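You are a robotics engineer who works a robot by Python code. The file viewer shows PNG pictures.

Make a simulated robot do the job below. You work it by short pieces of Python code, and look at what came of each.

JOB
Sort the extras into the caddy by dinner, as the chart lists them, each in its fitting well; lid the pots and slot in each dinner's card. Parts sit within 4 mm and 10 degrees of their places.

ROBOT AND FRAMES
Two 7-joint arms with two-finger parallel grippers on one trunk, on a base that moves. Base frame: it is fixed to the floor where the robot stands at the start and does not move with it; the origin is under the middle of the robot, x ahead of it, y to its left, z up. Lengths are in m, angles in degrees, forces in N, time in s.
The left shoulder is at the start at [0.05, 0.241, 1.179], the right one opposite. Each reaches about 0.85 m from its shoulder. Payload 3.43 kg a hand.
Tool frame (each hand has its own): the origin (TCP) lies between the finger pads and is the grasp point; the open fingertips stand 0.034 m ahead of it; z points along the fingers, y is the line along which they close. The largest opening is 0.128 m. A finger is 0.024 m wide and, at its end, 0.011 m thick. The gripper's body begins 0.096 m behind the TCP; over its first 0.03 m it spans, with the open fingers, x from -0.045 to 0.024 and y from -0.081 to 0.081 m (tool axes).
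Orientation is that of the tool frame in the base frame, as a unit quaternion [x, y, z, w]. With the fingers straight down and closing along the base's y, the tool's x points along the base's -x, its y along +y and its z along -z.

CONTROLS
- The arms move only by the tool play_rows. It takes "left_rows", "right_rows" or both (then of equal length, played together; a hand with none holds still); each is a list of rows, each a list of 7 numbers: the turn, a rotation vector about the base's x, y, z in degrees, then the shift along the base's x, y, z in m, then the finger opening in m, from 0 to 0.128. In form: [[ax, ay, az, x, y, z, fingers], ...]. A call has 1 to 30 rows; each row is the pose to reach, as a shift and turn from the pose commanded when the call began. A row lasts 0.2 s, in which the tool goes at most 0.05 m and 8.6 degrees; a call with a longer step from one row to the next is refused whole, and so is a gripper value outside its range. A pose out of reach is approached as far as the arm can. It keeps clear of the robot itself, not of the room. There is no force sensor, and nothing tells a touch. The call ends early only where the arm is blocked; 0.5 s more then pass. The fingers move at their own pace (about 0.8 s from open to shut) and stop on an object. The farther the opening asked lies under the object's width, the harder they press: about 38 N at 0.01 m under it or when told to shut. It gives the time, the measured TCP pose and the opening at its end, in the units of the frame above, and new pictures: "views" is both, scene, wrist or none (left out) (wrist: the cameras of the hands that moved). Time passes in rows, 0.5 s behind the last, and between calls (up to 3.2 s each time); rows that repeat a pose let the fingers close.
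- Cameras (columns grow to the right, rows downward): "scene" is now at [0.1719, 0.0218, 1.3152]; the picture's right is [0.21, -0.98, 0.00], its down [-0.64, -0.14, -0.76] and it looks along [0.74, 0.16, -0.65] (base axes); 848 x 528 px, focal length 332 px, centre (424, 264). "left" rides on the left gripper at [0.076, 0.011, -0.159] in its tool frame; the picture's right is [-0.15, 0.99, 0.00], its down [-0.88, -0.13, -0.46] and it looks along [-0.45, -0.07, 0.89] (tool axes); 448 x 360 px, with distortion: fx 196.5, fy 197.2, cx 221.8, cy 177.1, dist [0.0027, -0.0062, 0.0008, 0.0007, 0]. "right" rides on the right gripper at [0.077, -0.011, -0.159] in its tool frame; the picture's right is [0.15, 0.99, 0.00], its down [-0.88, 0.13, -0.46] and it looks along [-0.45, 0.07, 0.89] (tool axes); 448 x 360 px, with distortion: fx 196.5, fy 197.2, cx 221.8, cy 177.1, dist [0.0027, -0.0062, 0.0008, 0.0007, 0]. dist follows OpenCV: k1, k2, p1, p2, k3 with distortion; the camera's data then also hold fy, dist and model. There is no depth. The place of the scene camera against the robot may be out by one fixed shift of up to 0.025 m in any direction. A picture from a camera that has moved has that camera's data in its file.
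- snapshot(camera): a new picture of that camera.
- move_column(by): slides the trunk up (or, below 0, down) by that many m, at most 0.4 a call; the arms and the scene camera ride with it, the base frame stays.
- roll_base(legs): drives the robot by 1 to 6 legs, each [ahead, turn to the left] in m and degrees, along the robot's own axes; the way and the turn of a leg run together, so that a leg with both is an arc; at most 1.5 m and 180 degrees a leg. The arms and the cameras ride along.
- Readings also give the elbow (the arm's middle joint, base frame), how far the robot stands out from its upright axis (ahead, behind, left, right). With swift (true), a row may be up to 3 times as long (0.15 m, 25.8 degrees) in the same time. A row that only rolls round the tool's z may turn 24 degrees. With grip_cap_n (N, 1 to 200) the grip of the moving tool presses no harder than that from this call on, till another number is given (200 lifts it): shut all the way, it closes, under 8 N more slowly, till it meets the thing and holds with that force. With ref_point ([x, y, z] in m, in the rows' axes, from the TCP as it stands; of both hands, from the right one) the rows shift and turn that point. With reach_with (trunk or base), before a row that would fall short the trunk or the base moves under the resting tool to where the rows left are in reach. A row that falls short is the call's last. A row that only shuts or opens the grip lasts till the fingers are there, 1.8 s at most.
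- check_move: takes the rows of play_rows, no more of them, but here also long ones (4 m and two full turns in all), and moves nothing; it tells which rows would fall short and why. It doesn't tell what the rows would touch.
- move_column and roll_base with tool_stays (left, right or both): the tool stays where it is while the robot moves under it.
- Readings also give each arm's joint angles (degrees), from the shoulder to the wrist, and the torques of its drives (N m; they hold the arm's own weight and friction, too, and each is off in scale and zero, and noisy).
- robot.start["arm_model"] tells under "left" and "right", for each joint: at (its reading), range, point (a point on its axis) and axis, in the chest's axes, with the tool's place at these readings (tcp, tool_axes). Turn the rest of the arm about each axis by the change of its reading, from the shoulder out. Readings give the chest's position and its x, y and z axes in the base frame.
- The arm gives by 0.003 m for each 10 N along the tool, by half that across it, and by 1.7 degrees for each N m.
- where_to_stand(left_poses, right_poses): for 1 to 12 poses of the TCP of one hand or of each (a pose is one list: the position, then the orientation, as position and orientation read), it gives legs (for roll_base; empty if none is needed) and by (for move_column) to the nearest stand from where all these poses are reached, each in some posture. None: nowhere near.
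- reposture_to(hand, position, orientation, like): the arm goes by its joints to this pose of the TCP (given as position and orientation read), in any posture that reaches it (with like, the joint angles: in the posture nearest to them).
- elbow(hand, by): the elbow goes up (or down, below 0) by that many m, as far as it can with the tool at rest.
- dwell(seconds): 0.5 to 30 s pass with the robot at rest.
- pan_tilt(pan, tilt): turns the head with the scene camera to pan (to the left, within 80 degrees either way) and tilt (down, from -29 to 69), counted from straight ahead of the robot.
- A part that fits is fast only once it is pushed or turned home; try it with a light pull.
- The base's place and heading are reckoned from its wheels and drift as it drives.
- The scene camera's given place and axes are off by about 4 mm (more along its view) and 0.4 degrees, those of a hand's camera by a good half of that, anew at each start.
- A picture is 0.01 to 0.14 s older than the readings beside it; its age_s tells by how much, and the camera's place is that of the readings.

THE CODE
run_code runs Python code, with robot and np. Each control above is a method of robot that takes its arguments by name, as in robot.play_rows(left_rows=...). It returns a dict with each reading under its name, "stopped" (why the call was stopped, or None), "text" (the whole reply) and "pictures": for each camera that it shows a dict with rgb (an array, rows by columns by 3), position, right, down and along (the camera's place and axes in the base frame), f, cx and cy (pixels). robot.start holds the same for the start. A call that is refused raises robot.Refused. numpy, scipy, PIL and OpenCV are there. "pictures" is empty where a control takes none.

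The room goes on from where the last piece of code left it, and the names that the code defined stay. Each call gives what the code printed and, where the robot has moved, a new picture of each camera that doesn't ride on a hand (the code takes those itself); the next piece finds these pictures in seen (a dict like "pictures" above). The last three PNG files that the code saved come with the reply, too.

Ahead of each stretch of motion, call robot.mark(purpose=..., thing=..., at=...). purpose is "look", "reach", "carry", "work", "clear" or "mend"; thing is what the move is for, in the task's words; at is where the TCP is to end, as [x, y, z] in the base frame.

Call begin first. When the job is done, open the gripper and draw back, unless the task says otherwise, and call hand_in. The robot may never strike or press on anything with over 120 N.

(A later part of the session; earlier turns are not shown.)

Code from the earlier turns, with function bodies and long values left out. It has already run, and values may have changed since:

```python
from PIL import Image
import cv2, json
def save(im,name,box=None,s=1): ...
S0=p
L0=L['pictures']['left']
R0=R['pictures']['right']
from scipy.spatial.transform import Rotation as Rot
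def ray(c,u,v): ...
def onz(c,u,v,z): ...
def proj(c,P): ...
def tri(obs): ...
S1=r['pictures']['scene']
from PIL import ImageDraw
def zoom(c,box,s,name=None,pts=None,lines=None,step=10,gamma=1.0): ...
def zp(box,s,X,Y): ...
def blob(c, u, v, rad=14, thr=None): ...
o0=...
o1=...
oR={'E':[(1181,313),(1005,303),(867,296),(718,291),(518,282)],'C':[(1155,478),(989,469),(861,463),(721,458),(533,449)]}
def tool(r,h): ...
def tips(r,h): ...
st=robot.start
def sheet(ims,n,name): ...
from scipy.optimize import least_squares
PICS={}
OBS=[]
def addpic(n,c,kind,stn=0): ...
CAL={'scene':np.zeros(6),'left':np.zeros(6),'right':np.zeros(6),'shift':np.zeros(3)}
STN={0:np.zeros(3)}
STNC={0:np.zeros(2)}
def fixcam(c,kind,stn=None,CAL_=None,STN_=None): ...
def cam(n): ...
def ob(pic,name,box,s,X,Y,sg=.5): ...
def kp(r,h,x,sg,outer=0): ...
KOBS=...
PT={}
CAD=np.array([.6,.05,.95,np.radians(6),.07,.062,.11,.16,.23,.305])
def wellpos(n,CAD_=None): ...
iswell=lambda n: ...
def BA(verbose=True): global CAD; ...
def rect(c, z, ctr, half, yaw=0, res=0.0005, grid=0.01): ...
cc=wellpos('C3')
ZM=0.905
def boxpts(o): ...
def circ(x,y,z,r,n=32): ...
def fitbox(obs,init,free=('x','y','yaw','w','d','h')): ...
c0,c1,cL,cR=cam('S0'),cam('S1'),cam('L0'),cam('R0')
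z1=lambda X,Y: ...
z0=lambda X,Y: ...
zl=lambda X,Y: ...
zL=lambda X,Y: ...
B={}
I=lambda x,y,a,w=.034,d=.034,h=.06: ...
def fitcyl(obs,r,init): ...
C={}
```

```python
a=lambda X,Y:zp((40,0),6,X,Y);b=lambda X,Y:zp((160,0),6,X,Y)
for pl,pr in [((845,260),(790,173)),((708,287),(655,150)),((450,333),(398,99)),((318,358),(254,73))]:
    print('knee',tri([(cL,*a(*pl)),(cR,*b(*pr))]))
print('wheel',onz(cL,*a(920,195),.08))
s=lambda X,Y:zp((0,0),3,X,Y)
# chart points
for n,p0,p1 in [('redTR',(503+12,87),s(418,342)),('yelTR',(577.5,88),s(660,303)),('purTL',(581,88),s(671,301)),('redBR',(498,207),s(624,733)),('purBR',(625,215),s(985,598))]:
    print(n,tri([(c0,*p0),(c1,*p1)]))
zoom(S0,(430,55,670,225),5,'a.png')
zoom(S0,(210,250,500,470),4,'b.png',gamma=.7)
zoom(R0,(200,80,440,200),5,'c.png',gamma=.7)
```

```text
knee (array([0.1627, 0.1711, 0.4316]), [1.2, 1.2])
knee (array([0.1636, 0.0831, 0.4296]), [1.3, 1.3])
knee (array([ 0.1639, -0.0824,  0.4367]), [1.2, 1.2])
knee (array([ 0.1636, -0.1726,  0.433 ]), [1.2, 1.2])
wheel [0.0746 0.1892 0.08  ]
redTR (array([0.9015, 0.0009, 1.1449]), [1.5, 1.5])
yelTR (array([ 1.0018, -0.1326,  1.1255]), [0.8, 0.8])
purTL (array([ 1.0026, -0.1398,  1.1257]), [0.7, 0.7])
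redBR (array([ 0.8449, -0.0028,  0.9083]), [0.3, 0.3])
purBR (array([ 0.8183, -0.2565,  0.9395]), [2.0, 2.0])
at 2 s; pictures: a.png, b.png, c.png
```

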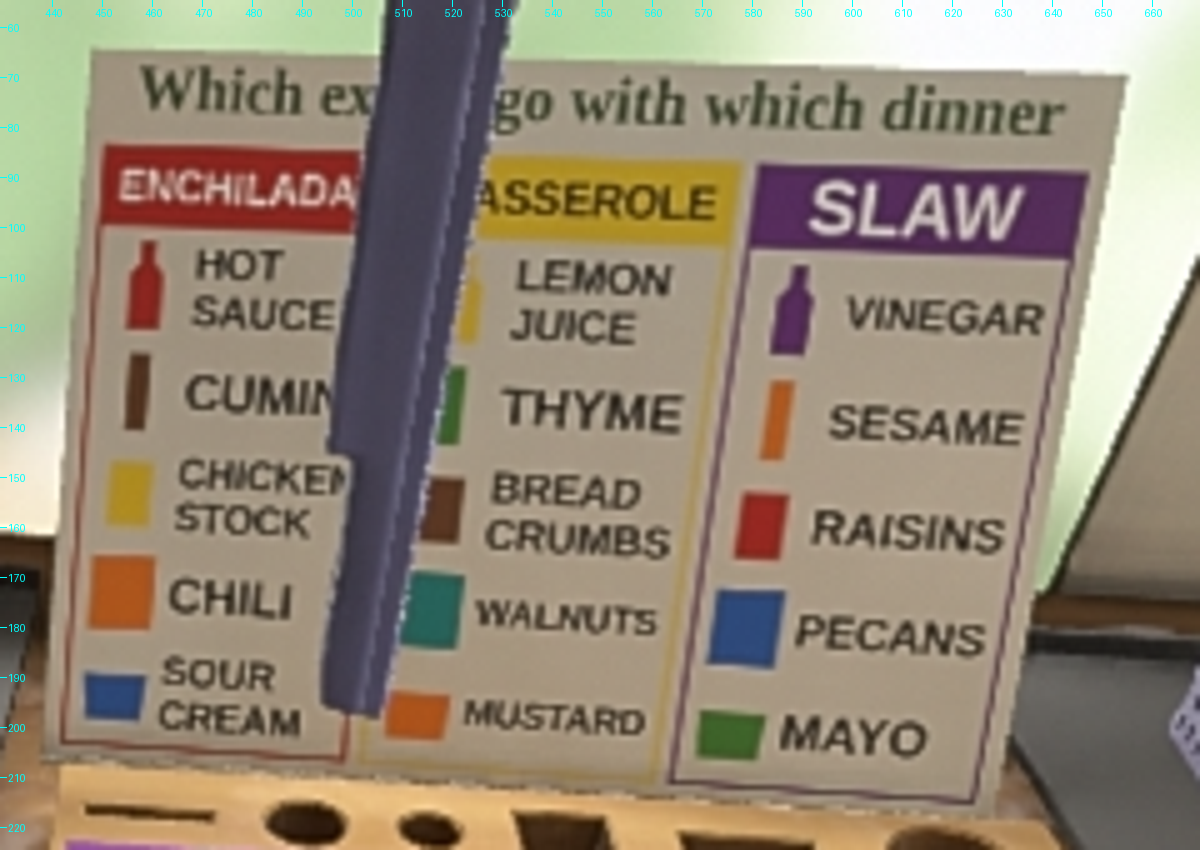

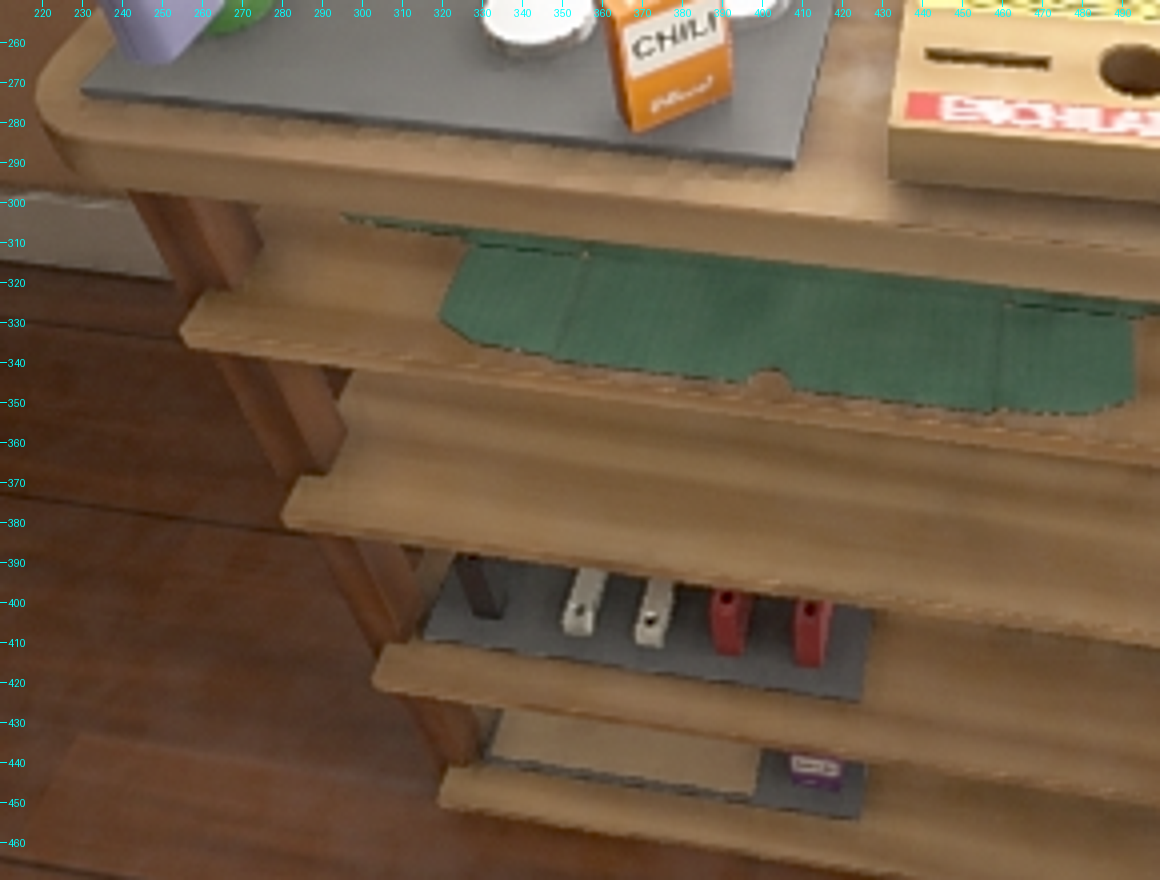

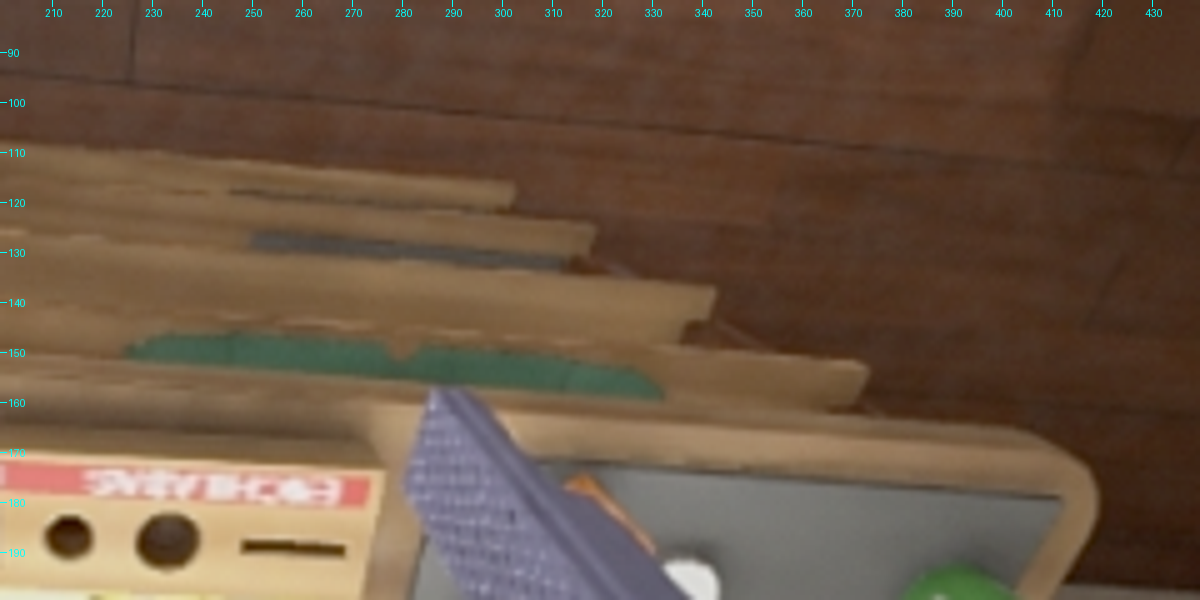

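```python
for p0,pr in [((180,330),(868,368)),((282,518),(716,288)),((372,685),(596,226)),((440,800),(514,184))]:
    print('shelf',tri([(c0,*zp((210,250),4,*p0)),(cR,*zp((200,80),5,*pr))]))
print('edge',onz(c0,*zp((210,250),4,600,205),.90),onz(c0,*zp((210,250),4,1100,243),.9))
AM=robot.start['arm_model']
def fk(h,q,full=False):
    m=AM[h];R_=np.eye(3);t=np.zeros(3);pts=[];axs=[]
    for i in range(7):
        a=R_@np.array(m['axis'][i]);p=R_@np.array(m['point'][i])+t;pts.append(p);axs.append(a)
        Q=Rot.from_rotvec(a/np.linalg.norm(a)*np.radians(q[i]-m['at'][i])).as_matrix()
        R_=Q@R_;t=Q@(t-p)+p
    P=R_@np.array(m['tcp'])+t;M=R_@np.array(m['tool_axes']).T
    return (P,M,np.array(pts),np.array(axs)) if full else (P,M)
def ik(h,P,M,q0,it=60):
    q=np.array(q0,float);rg=np.array(AM[h]['range'])
    for _ in range(it):
        p,m,pts,axs=fk(h,q,True)
        e=np.concatenate([P-p,.3*Rot.from_matrix(M@m.T).as_rotvec()])
        if np.linalg.norm(e)<2e-4:break
        J=np.vstack([np.cross(axs,p-pts).T,.3*axs.T])
        dq=J.T@np.linalg.solve(J@J.T+1e-4*np.eye(6),e);n=np.abs(dq).max()
        if n>.3:dq*=.3/n
        q=np.clip(q+np.degrees(dq),rg[:,0]+2,rg[:,1]-2)
    return q,np.linalg.norm(e)
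D0=np.diag([-1.,1,-1])
def ori(yaw,tilt=0):
    # yaw: direction (deg) in which the fingers lean; closing axis is horizontal, across it
    return (Rot.from_euler('z',yaw,degrees=True)*Rot.from_euler('y',-tilt,degrees=True)).as_matrix()@D0
print(ori(0,30)[:,2])
for h in AM:
    q=list(AM[h]['at']);q[3]=2;p,m,pts,ax=fk(h,q,True);print(np.linalg.norm(pts[5]-pts[1]))
T={'left':[('cardC',.925,.414,.97,5,25),('cardE',.936,.236,.97,5,20),('lidC',.83,.426,.942,30,10),('mayo',.59,.4275,.965,45,10),('chili',.572,.194,.98,44,0),('S5',*wellpos('S5')[:2],.965,-30,10),('E5',*wellpos('E5')[:2],.965,-30,10),('E4',*wellpos('E4')[:2],.98,5,0),('E0',*wellpos('E0')[:2],.97,5,20),('C0',*wellpos('C0')[:2],.97,5,25)],
 'right':[('cumin',1.035,-.612,.98,-20,30),('pecans',1.004,-.527,.98,-10,25),('vinegar',.934,-.489,.98,-10,10),('rais',.635,-.502,.97,37,0),('S1',*wellpos('S1')[:2],.98,40,10),('E1',*wellpos('E1')[:2],.98,40,0),('E2',*wellpos('E2')[:2],.98,50,30),('S4',*wellpos('S4')[:2],.98,95,25),('E3',*wellpos('E3')[:2],.97,5,0)]}
def test(bx,by,hd):
    Rb=Rot.from_euler('z',hd,degrees=True).as_matrix()
    for h in T:
        for n,x,y,z,ya,ti in T[h]:
            P=Rb.T@(np.array([x,y,z])-[bx,by,1.179]);M=Rb.T@ori(ya,ti)
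            q,e=ik(h,P,M,AM[h]['at']);w=P-.236*M[:,2]
            print(h,n,np.round(q),round(e,4),'d',round(np.linalg.norm(w-np.array(AM[h]['point'][1])),3),'wrist',np.round(w,2))
test(.30,-.13,5.4)
```

```text
shelf (array([0.513 , 0.4632, 0.7447]), [0.3, 0.3])
shelf (array([0.5125, 0.4639, 0.5569]), [0.2, 0.2])
shelf (array([0.5134, 0.4675, 0.3195]), [1.2, 1.2])
shelf (array([0.5117, 0.4602, 0.1042]), [0.1, 0.1])
edge [0.5126 0.2094 0.9   ] [0.535 0.004 0.9  ]
[ 0.5    0.    -0.866]
0.6106175258009178
0.6105526143594303
left cardC [ -64.  134.   51.   49.  -60.   54. -170.] 0.1385 d 0.577 wrist [0.57 0.48 0.  ]
left cardE [ -64.  145.   46.   64.  -65.   54. -157.] 0.0543 d 0.541 wrist [0.59 0.31 0.01]
left lidC [ -63.  134.   33.   59.  -57.   61. -156.] 0.0001 d 0.551 wrist [ 0.54  0.49 -0.  ]
left mayo [  26.  111.  -37.  113.  -84.   68. -127.] 0.0 d 0.368 wrist [0.31 0.5  0.02]
left chili [-15. 125.  12. 137. -69.  62. -91.] 0.0 d 0.26 wrist [0.3  0.3  0.04]
left S5 [ -64.  145.   75.   96.  -82.   65. -120.] 0.357 d 0.531 wrist [ 0.43 -0.13  0.02]
left E5 [-64. 145.  80. 118. -88.  68. -94.] 0.3361 d 0.439 wrist [ 0.28 -0.13  0.02]
left E4 [-64. 145.  80. 114. -73.  73. -75.] 0.2473 d 0.416 wrist [ 0.32 -0.08  0.04]
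left E0 [-39. 145.  46. 142. -99.  56. -73.] 0.0686 d 0.201 wrist [0.23 0.16 0.01]
left C0 [ -45.  145.   45.  139. -105.   56.  -78.] 0.0002 d 0.252 wrist [0.29 0.16 0.  ]
right cumin [  90.   45.  -89.   39. -102.   63. -158.] 0.0001 d 0.589 wrist [ 0.58 -0.5   0.01]
right pecans [  91.   49.  -89.   58. -101.   69. -154.] 0.0 d 0.553 wrist [ 0.57 -0.44  0.01]
right vinegar [  93.   50.  -89.   65.  -95.   85. -149.] 0.0001 d 0.535 wrist [ 0.56 -0.41  0.03]
right rais [  90.   96.  -84.  129.  -86.   95. -170.] 0.0408 d 0.297 wrist [ 0.3  -0.4   0.03]
right S1 [  95.   -1.  -90.   80.  -92.   84. -134.] 0.0 d 0.494 wrist [0.43 0.07 0.03]
right E1 [  98.   -4.  -90.   98.  -82.   89. -113.] 0.0 d 0.432 wrist [0.32 0.1  0.04]
right E2 [  97.   16.  -94.  134. -116.   76. -102.] 0.0 d 0.275 wrist [ 0.23 -0.03  0.01]
right S4 [  72.   37.  -63.  102.  -89.   86. -170.] 0.203 d 0.417 wrist [ 0.46 -0.18  0.01]
right E3 [ 98.  15. -92. 116. -83.  86. -79.] 0.0 d 0.356 wrist [ 0.32 -0.01  0.03]
at 2 s; pictures: none, as the robot has not moved
```

```python
from scipy.optimize import fsolve
def sim(legs,n=1):
    x=y=t=0;out=[]
    for d,a in legs:
        for i in range(200):
            t+=np.radians(a)/400;x+=d/200*np.cos(t);y+=d/200*np.sin(t);t+=np.radians(a)/400;out.append((x,y,t))
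    return np.array(out)
f=lambda p:sim([(p[0],p[1]),(p[0],5.4-p[1])])[-1,:2]-[.295,-.13]
p=fsolve(f,[.17,-50]);legs=[[float(p[0]),float(p[1])],[float(p[0]),float(5.4-p[1])]];print(legs)
tr=sim(legs);nrm=np.array([np.cos(CAD[3]),np.sin(CAD[3])])
for k in[(.17,.18),(.17,-.18),(.09,.26)]:
    K=tr[:,:2]+np.stack([k[0]*np.cos(tr[:,2])-k[1]*np.sin(tr[:,2]),k[0]*np.sin(tr[:,2])+k[1]*np.cos(tr[:,2])],1)
    print('gap',(np.array([.535,0])@nrm-K@nrm).min())
robot.mark(purpose='reach',thing='extras and caddy',at=[0.735,-0.144,1.2])
r=robot.pan_tilt(pan=-22,tilt=54);S2=r['pictures']['scene']
r=robot.roll_base(legs=legs);print(r['text']);r3=r
S3=r['pictures']['scene']
L3=robot.snapshot(camera='left')['pictures']['left'];R3=robot.snapshot(camera='right')['pictures']['right']
save(L3,'l.png',s=2.5);save(R3,'r.png',s=2.5);save(S2,'a.png')
```

```text
[[0.16713131467171488, -50.254117070510624], [0.16713131467171488, 55.65411707051062]]
gap 0.08096947729697351
gap 0.08123315853849977
gap 0.12532446815186288
clock: 11.9
left_position: [0.6418, 0.1554, 1.1501]
left_orientation: [0.019, 1.0, 0.001, 0.0]
left_width: 0.1281
left_joint angles: [-14.1, 130.6, 34.6, 110.8, -48.1, 88.8, -142.0]
left_joint torques: [6.61, 5.61, 4.61, -3.59, -0.07, -0.04, 0.01]
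left_elbow: [0.4042, 0.3381, 1.3818]
right_position: [0.7035, -0.1995, 1.2031]
right_orientation: [0.018, 1.0, 0.001, 0.0]
right_width: 0.1279
right_joint angles: [116.3, 15.6, -78.7, 77.4, -67.6, 112.2, -111.1]
right_joint torques: [12.44, 0.56, 5.79, -2.26, 0.21, 0.06, 0.02]
right_elbow: [0.5752, -0.4447, 1.3143]
trunk travel left (down, up): [-0.35, 0.051]
robot x, y, heading: [0.2663, -0.1244, -2.0]
stands out: [0.482, 0.28, 0.544, 0.372]
chest position: [0.2699, -0.1287, 1.1785]
chest axes: [[0.9993, -0.0363, 0.0], [0.0363, 0.9993, 0.0], [0.0, 0.0, 1.0]]
head pan, tilt: [-21.9, 54.0]
stopped in leg 2: the robot was blocked (the scanner: something stands in the base's way); the commanded pose is now the measured one
at 12 s; pictures: scene, l.png, r.png, a.png
```

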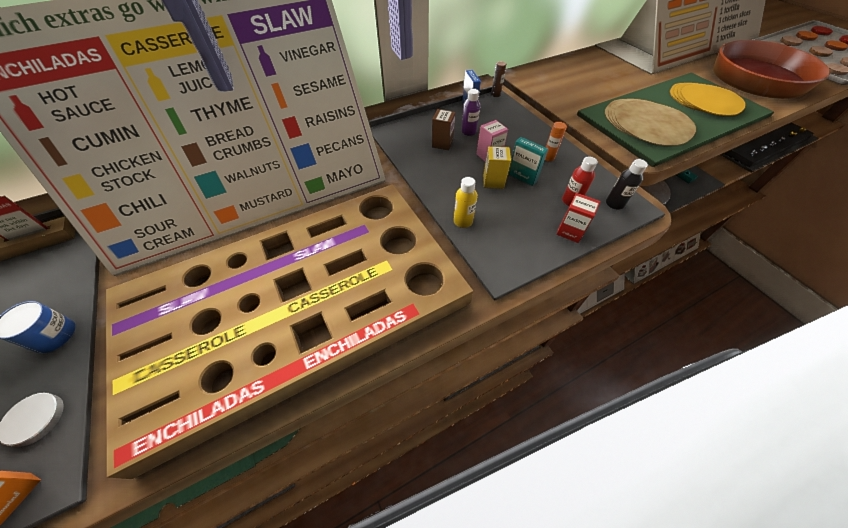

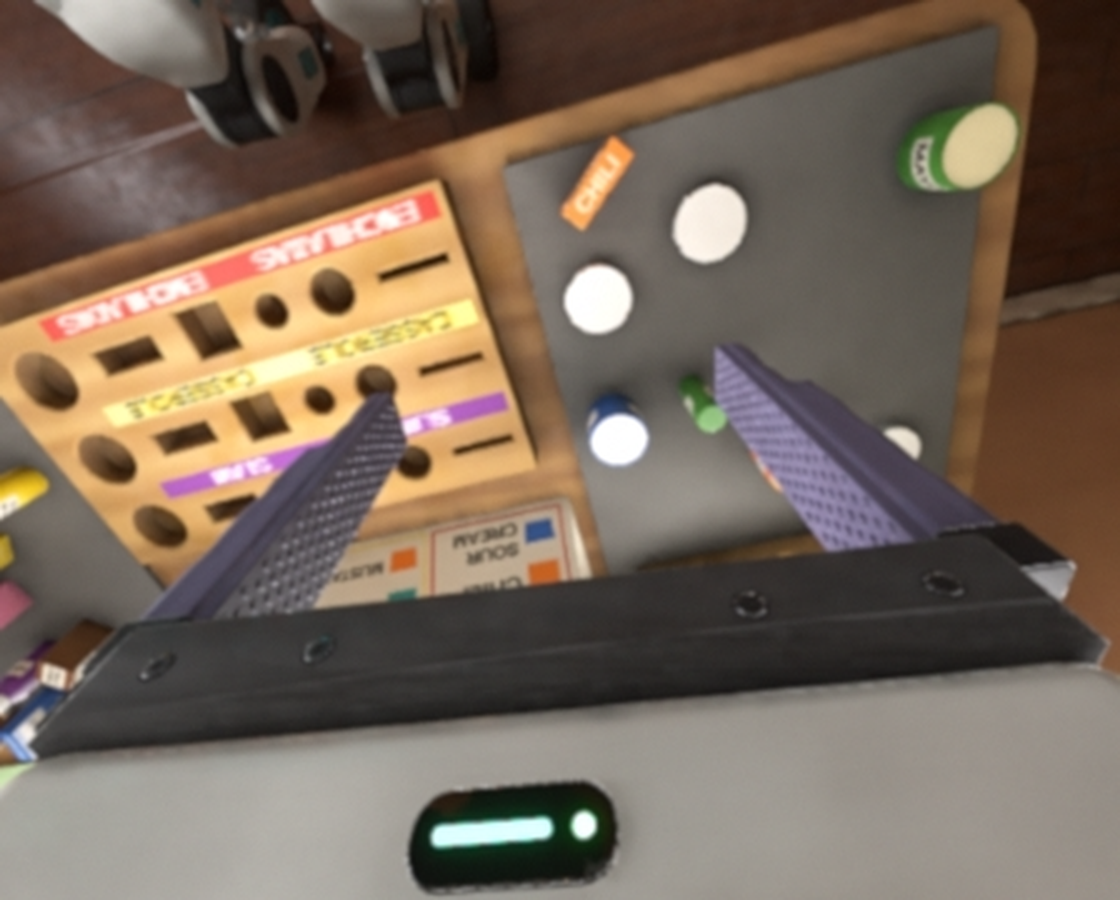

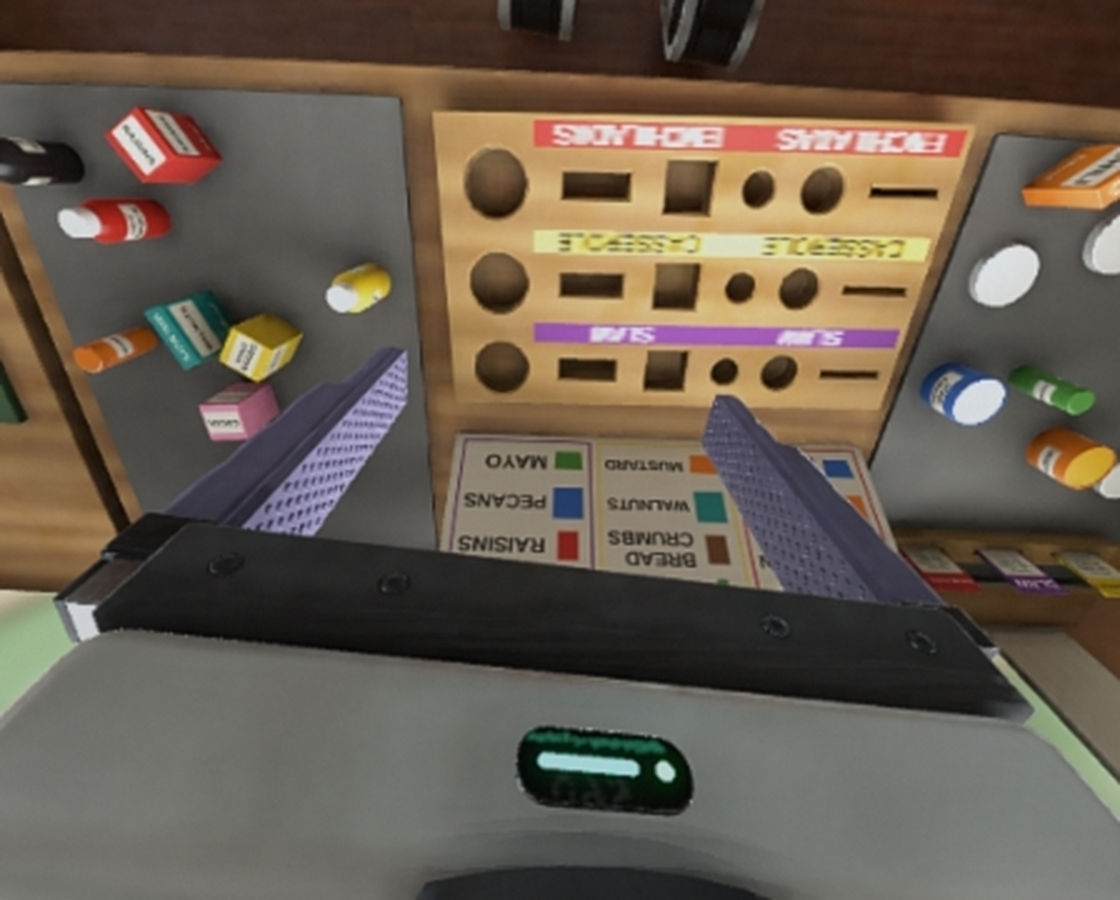

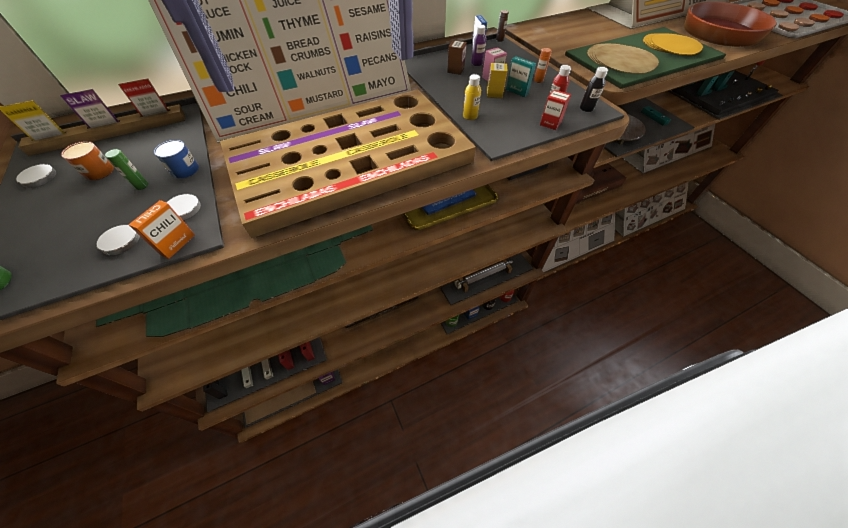

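```python
STN[1]=np.zeros(3);STNC[1]=np.array(r3['chest position'][:2])
addpic('S2',S2,'scene',0);addpic('S3',S3,'scene',1);addpic('L3',L3,'left',1);addpic('R3',R3,'right',1)
WS={0:(.008,.054),1:.0168,2:.013,3:(.038,.038),4:(.0215,.054),5:.025}
def outline(i,n=48):
    s=WS[i]
    if np.isscalar(s):
        t=np.arange(n)*2*np.pi/n;N=np.stack([np.cos(t),np.sin(t)],1);return N*s,N
    P=[];N=[]
    for sg in(1,-1):
        for t in np.linspace(-.8,.8,max(3,int(s[1]/.003))):P.append((sg*s[0]/2,t*s[1]/2));N.append((sg,0))
        for t in np.linspace(-.5,.5,max(3,int(s[0]/.003))):P.append((t*s[0]/2,sg*s[1]/2));N.append((0,sg))
    return np.array(P),np.array(N,float)
def samp(c,P,img=None):
    sh=P.shape[:-1];uv=proj(c,P.reshape(-1,3)).astype(np.float32).reshape(-1,1,2)
    im=c['rgb'].astype(np.float32) if img is None else img
    out=[cv2.remap(im,uv[i:i+30000,:,0],uv[i:i+30000,:,1],cv2.INTER_CUBIC,borderMode=cv2.BORDER_REPLICATE) for i in range(0,len(uv),30000)]
    return np.concatenate(out).reshape(*sh,-1)
def findwell(c,n,rng=.003,off=(0,0)):
    P,N=outline(int(n[1]));a=CAD[3];R2=np.array([[np.cos(a),-np.sin(a)],[np.sin(a),np.cos(a)]])
    P=P@R2.T;N=N@R2.T;w=wellpos(n);d=np.array([*off,0.])
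    t=np.arange(-rng,rng+1e-6,.0002)
    for it in range(2):
        Q=w[:2]+d[:2]+P[:,None]+N[:,None]*t[None,:,None];Q=np.concatenate([Q,np.full((*Q.shape[:2],1),w[2])],-1)
        g=samp(c,Q)[...,0];g=cv2.GaussianBlur(g,(0,0),sigmaX=2.5,sigmaY=.01);G=np.diff(g,axis=1)
        k=G.argmax(1);e=t[k]+.0001;wt=np.clip(G.max(1)/np.median(G.max(1)),0,1)*(k>0)*(k<len(t)-2)
        s=least_squares(lambda p:wt*(N@p[:2]+p[2]-e),np.zeros(3),loss='soft_l1',f_scale=.0003)
        d[:2]+=s.x[:2]
    return w+d,s.x[2],np.sqrt(np.mean(s.fun**2))
def welllines(c,names=None):
    out=[];a=CAD[3];R2=np.array([[np.cos(a),-np.sin(a)],[np.sin(a),np.cos(a)]])
    for n in names or [k+str(i) for k in 'ECS' for i in range(6)]:
        s=WS[int(n[1])];w=wellpos(n)
        if np.isscalar(s):Q=circ(*w,s)
        else:Q=np.array([[*(w[:2]+R2@(np.array(s)/2*q)),w[2]] for q in[(1,1),(1,-1),(-1,-1),(-1,1),(1,1)]])
        out.append(proj(c,Q))
    return out
zoom(S3,(90,170,490,490),3.5,'a.png',lines=welllines(cam('S3')))
zoom(R3,(160,30,400,180),6,'b.png',lines=welllines(cam('R3')))
zoom(L3,(0,60,240,240),6,'c.png',lines=welllines(cam('L3')))
```

```text
at 12 s; pictures: a.png, b.png, c.png
```

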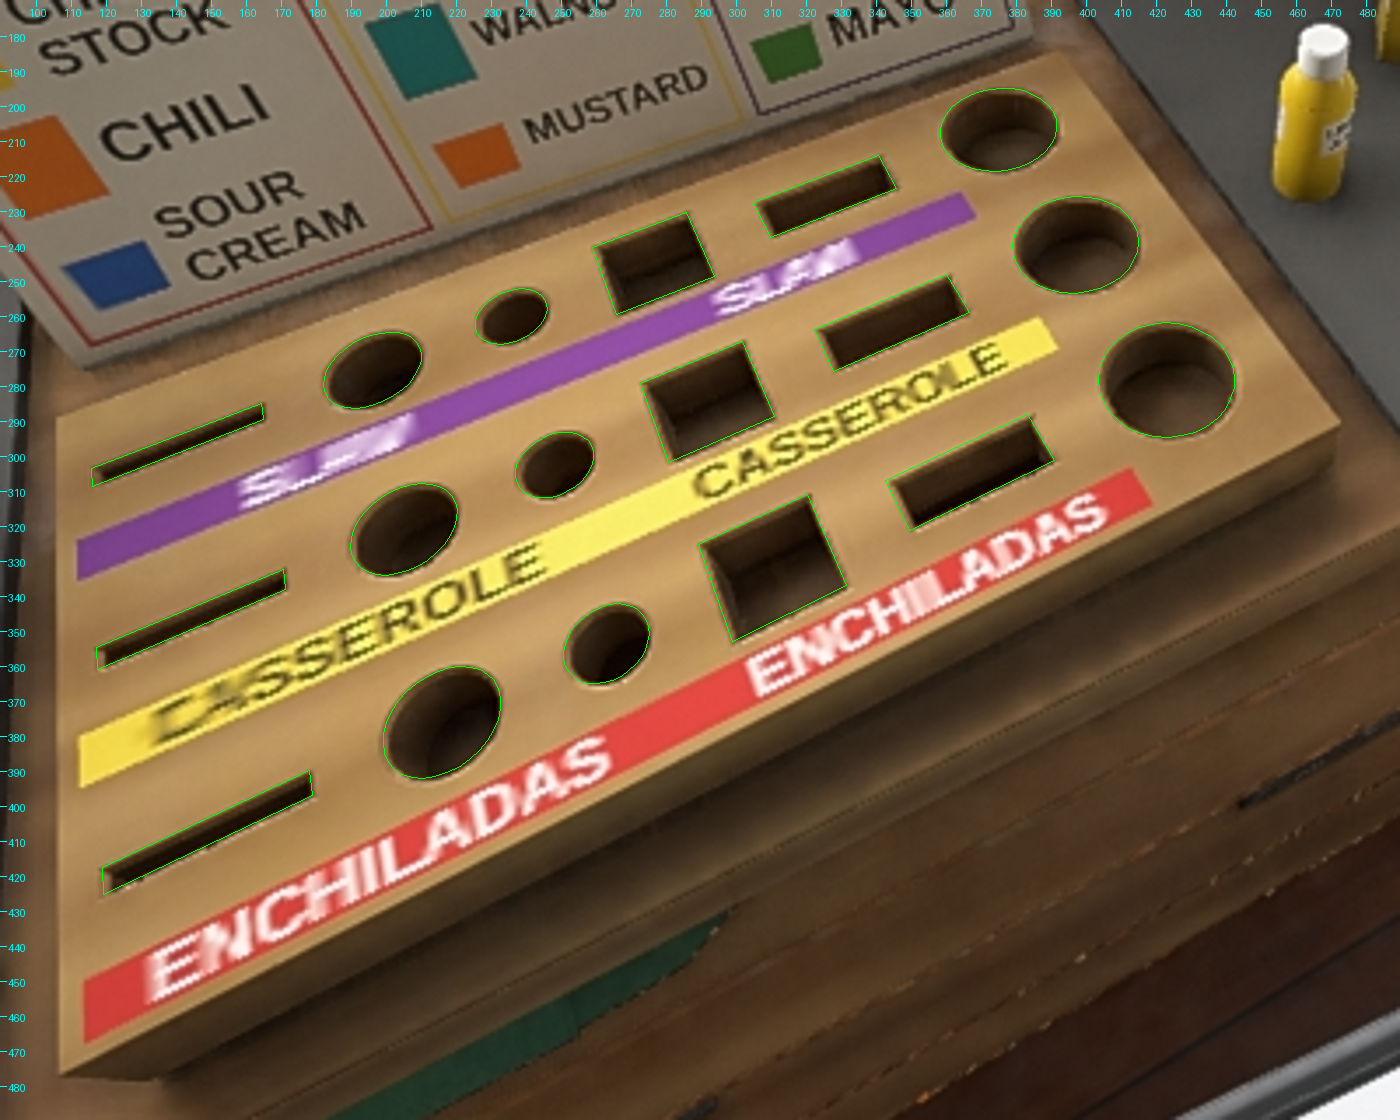

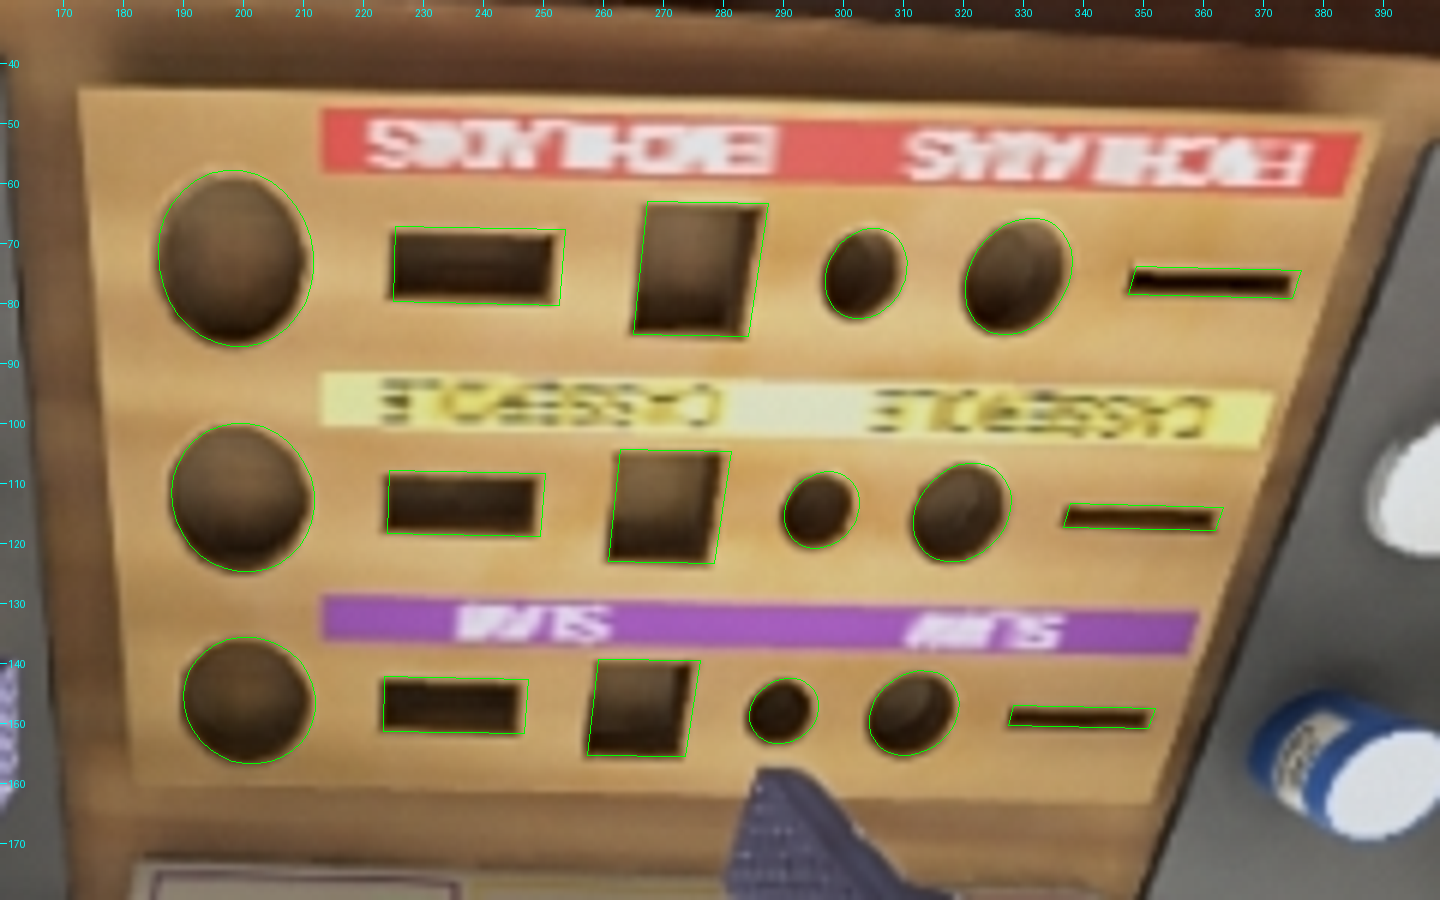

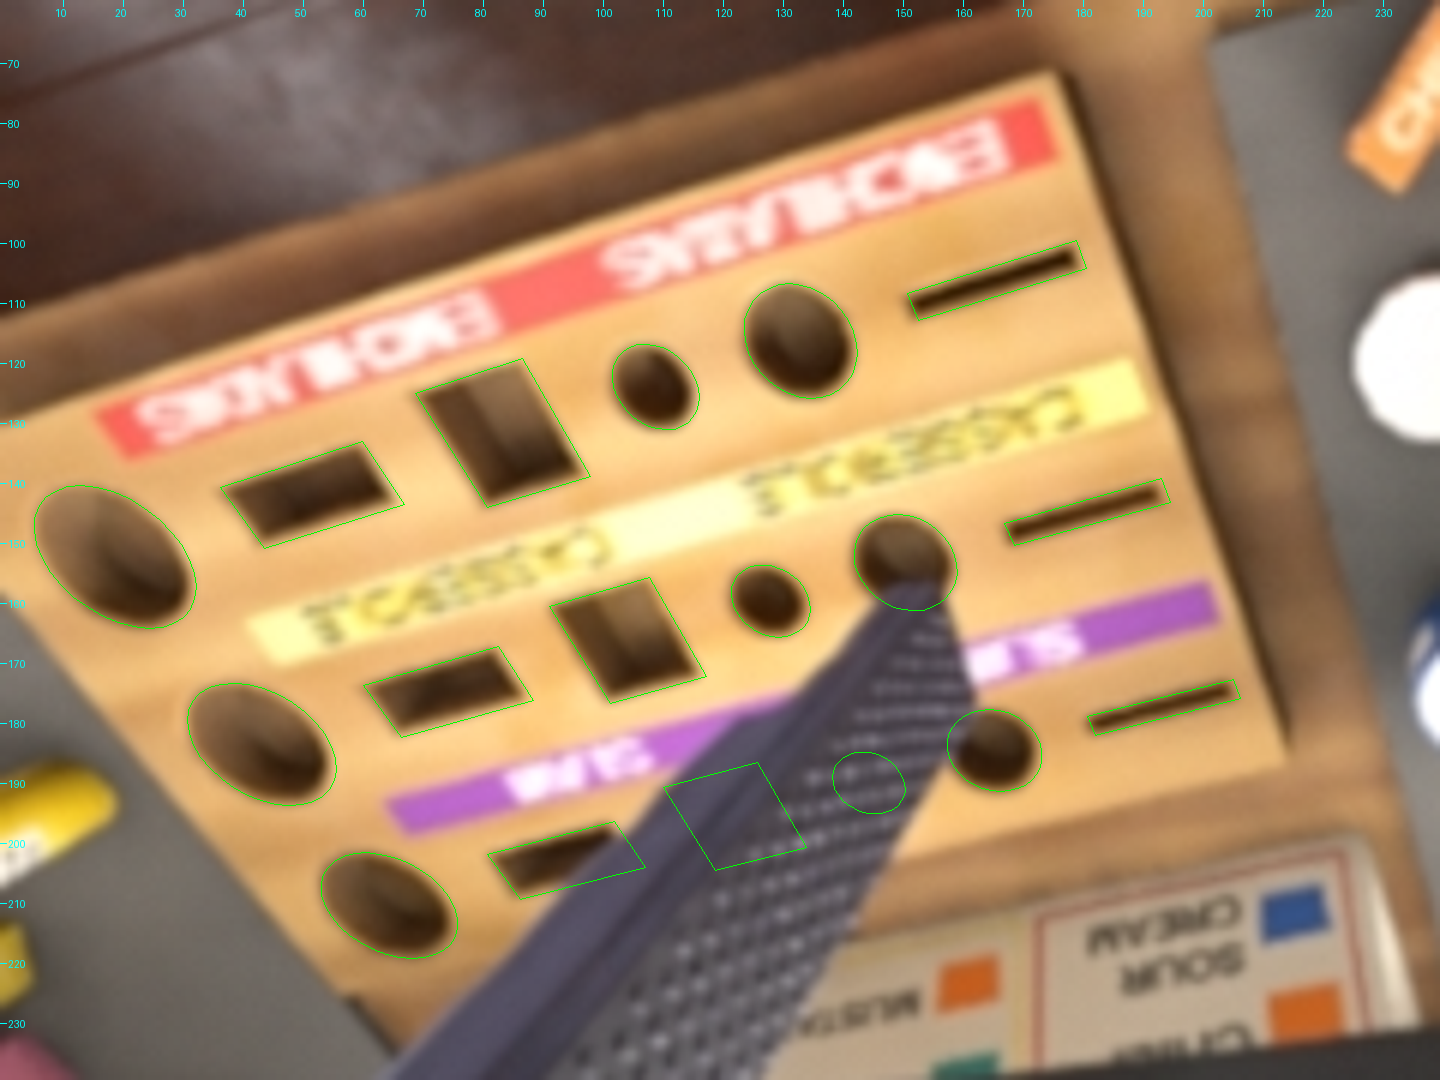

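```python
def lin(c): return ((c['rgb']/255.)**2.2).astype(np.float32)
def findwell(c,n,rng=.003,off=(0,0)):
    P,N=outline(int(n[1]));a=CAD[3];R2=np.array([[np.cos(a),-np.sin(a)],[np.sin(a),np.cos(a)]])
    P=P@R2.T;N=N@R2.T;w=wellpos(n);d=np.array([*off,0.]);im=lin(c)
    t=np.arange(-rng,rng+1e-6,.0002)
    for it in range(2):
        Q=w[:2]+d[:2]+P[:,None]+N[:,None]*t[None,:,None];Q=np.concatenate([Q,np.full((*Q.shape[:2],1),w[2])],-1)
        g=samp(c,Q,im)[...,0];g=cv2.GaussianBlur(g,(0,0),sigmaX=2.5,sigmaY=.01);G=np.diff(g,axis=1)
        k=G.argmax(1);e=t[k]+.0001;wt=np.clip(G.max(1)/np.median(G.max(1)),0,1)*(k>0)*(k<len(t)-2)
        s=least_squares(lambda p:wt*(N@p[:2]+p[2]-e),np.zeros(3),loss='soft_l1',f_scale=.0003)
        d[:2]+=s.x[:2]
    return w+d,s.x[2],np.sqrt(np.mean(s.fun**2))
ALLW=[k+str(i) for k in 'ECS' for i in range(6)]
def autowells(pic,names=None,skip=(),sg=.3,show=False):
    global OBS
    c=cam(pic);OBS=[o for o in OBS if not(o[0]==pic and iswell(o[1]))]
    for n in names or ALLW:
        if n in skip:continue
        w,ds,e=findwell(c,n)
        if show:print(pic,n,np.round((w-wellpos(n))[:2]*1000,1),round(ds*1000,2),round(e*1000,2))
        if e<.0007 and abs(ds)<.0015:OBS.append((pic,n,*proj(c,w)[0],sg))
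for p in('S0','S1','S2'):autowells(p)
autowells('S3',show=True);autowells('R3',show=True);autowells('L3',skip=('C1','S1','S2','S3','S4'));autowells('R0',[k+str(i) for k in 'EC' for i in range(5)])
for o in list(KOBS):
    if o[0] in('L0','R0'):pass
BA()
zoom(S3,(420,50,660,250),6,'a.png');zoom(R3,(0,30,170,190),8,'b.png');zoom(S2,(435,0,620,135),8,'c.png')
```

```text
S3 E0 [-0.4 -0.8] 0.19 0.26
S3 E1 [-0.4 -0.3] 0.62 0.43
S3 E2 [-0.3 -0.7] 0.47 0.47
S3 E3 [-0.7  0. ] 0.43 0.65
S3 E4 [-0.8 -0.7] -0.23 0.35
S3 E5 [-0.7 -0.6] 0.16 0.55
S3 C0 [-0.3 -1.1] 0.3 0.4
S3 C1 [-0.3 -0.6] 0.66 0.52
S3 C2 [-0.2 -0.6] 0.63 0.45
S3 C3 [-0.7  0.1] 0.56 0.43
S3 C4 [-0.8 -0.4] -0.04 0.28
S3 C5 [-0.8 -0.8] 0.29 0.51
S3 S0 [-0.3 -0.5] 0.5 0.34
S3 S1 [-0.1 -0.6] 0.8 0.6
S3 S2 [-0.3 -0.7] 0.76 0.61
S3 S3 [-0.8 -0.8] 0.59 0.69
S3 S4 [-0.9 -0.5] 0.1 0.18
S3 S5 [-1.  -0.7] 0.35 0.57
R3 E0 [ 0.6 -1.8] -0.29 0.22
R3 E1 [ 0.8 -1.4] 0.06 0.31
R3 E2 [ 0.9 -1.3] 0.16 0.29
R3 E3 [ 0.8 -1.8] -0.02 0.36
R3 E4 [ 1.1 -2. ] -0.56 0.37
R3 E5 [ 1.1 -2.1] -0.1 0.45
R3 C0 [ 1.1 -1.5] -0.17 0.29
R3 C1 [ 0.8 -1.4] 0.19 0.43
R3 C2 [ 0.9 -1.6] -0.12 0.38
R3 C3 [ 0.8 -1.8] 0.25 0.41
R3 C4 [ 1.1 -2. ] -0.22 0.35
R3 C5 [ 1.  -1.5] 0.12 0.39
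R3 S0 [ 1.2 -0.9] 0.21 0.21
R3 S1 [ 1.1 -1.3] 0.14 0.4
R3 S2 [ 1.3 -1.8] 0.12 0.39
R3 S3 [ 1.2 -2. ] 0.4 0.34
R3 S4 [ 1.2 -1.8] 0.03 0.31
R3 S5 [ 0.8 -1.7] 0.07 0.32
scene [ 2.5941 -3.4835 -6.9864] [-0.4063 -0.0117  0.0982]
left [ 0.1232 -2.1094  8.7283] [-0.3409 -0.0293 -0.1861]
right [-1.7418 -1.1525 -0.4839] [-0.244  -0.0549 -0.1244]
shift [ -1.2911   6.5962 -10.9388] []
CAD [0.5993 0.0604 0.9338 0.0942 0.0737 0.0636 0.1133 0.1669 0.2384 0.3163] yaw 5.3998972764488515 sd [0.0008 0.0004 0.0007 0.0014]
{0: array([0., 0., 0.]), 1: array([-0.0001,  0.0004,  0.0013])}
rms 0.4970153563956043
at 12 s; pictures: a.png, b.png, c.png
```

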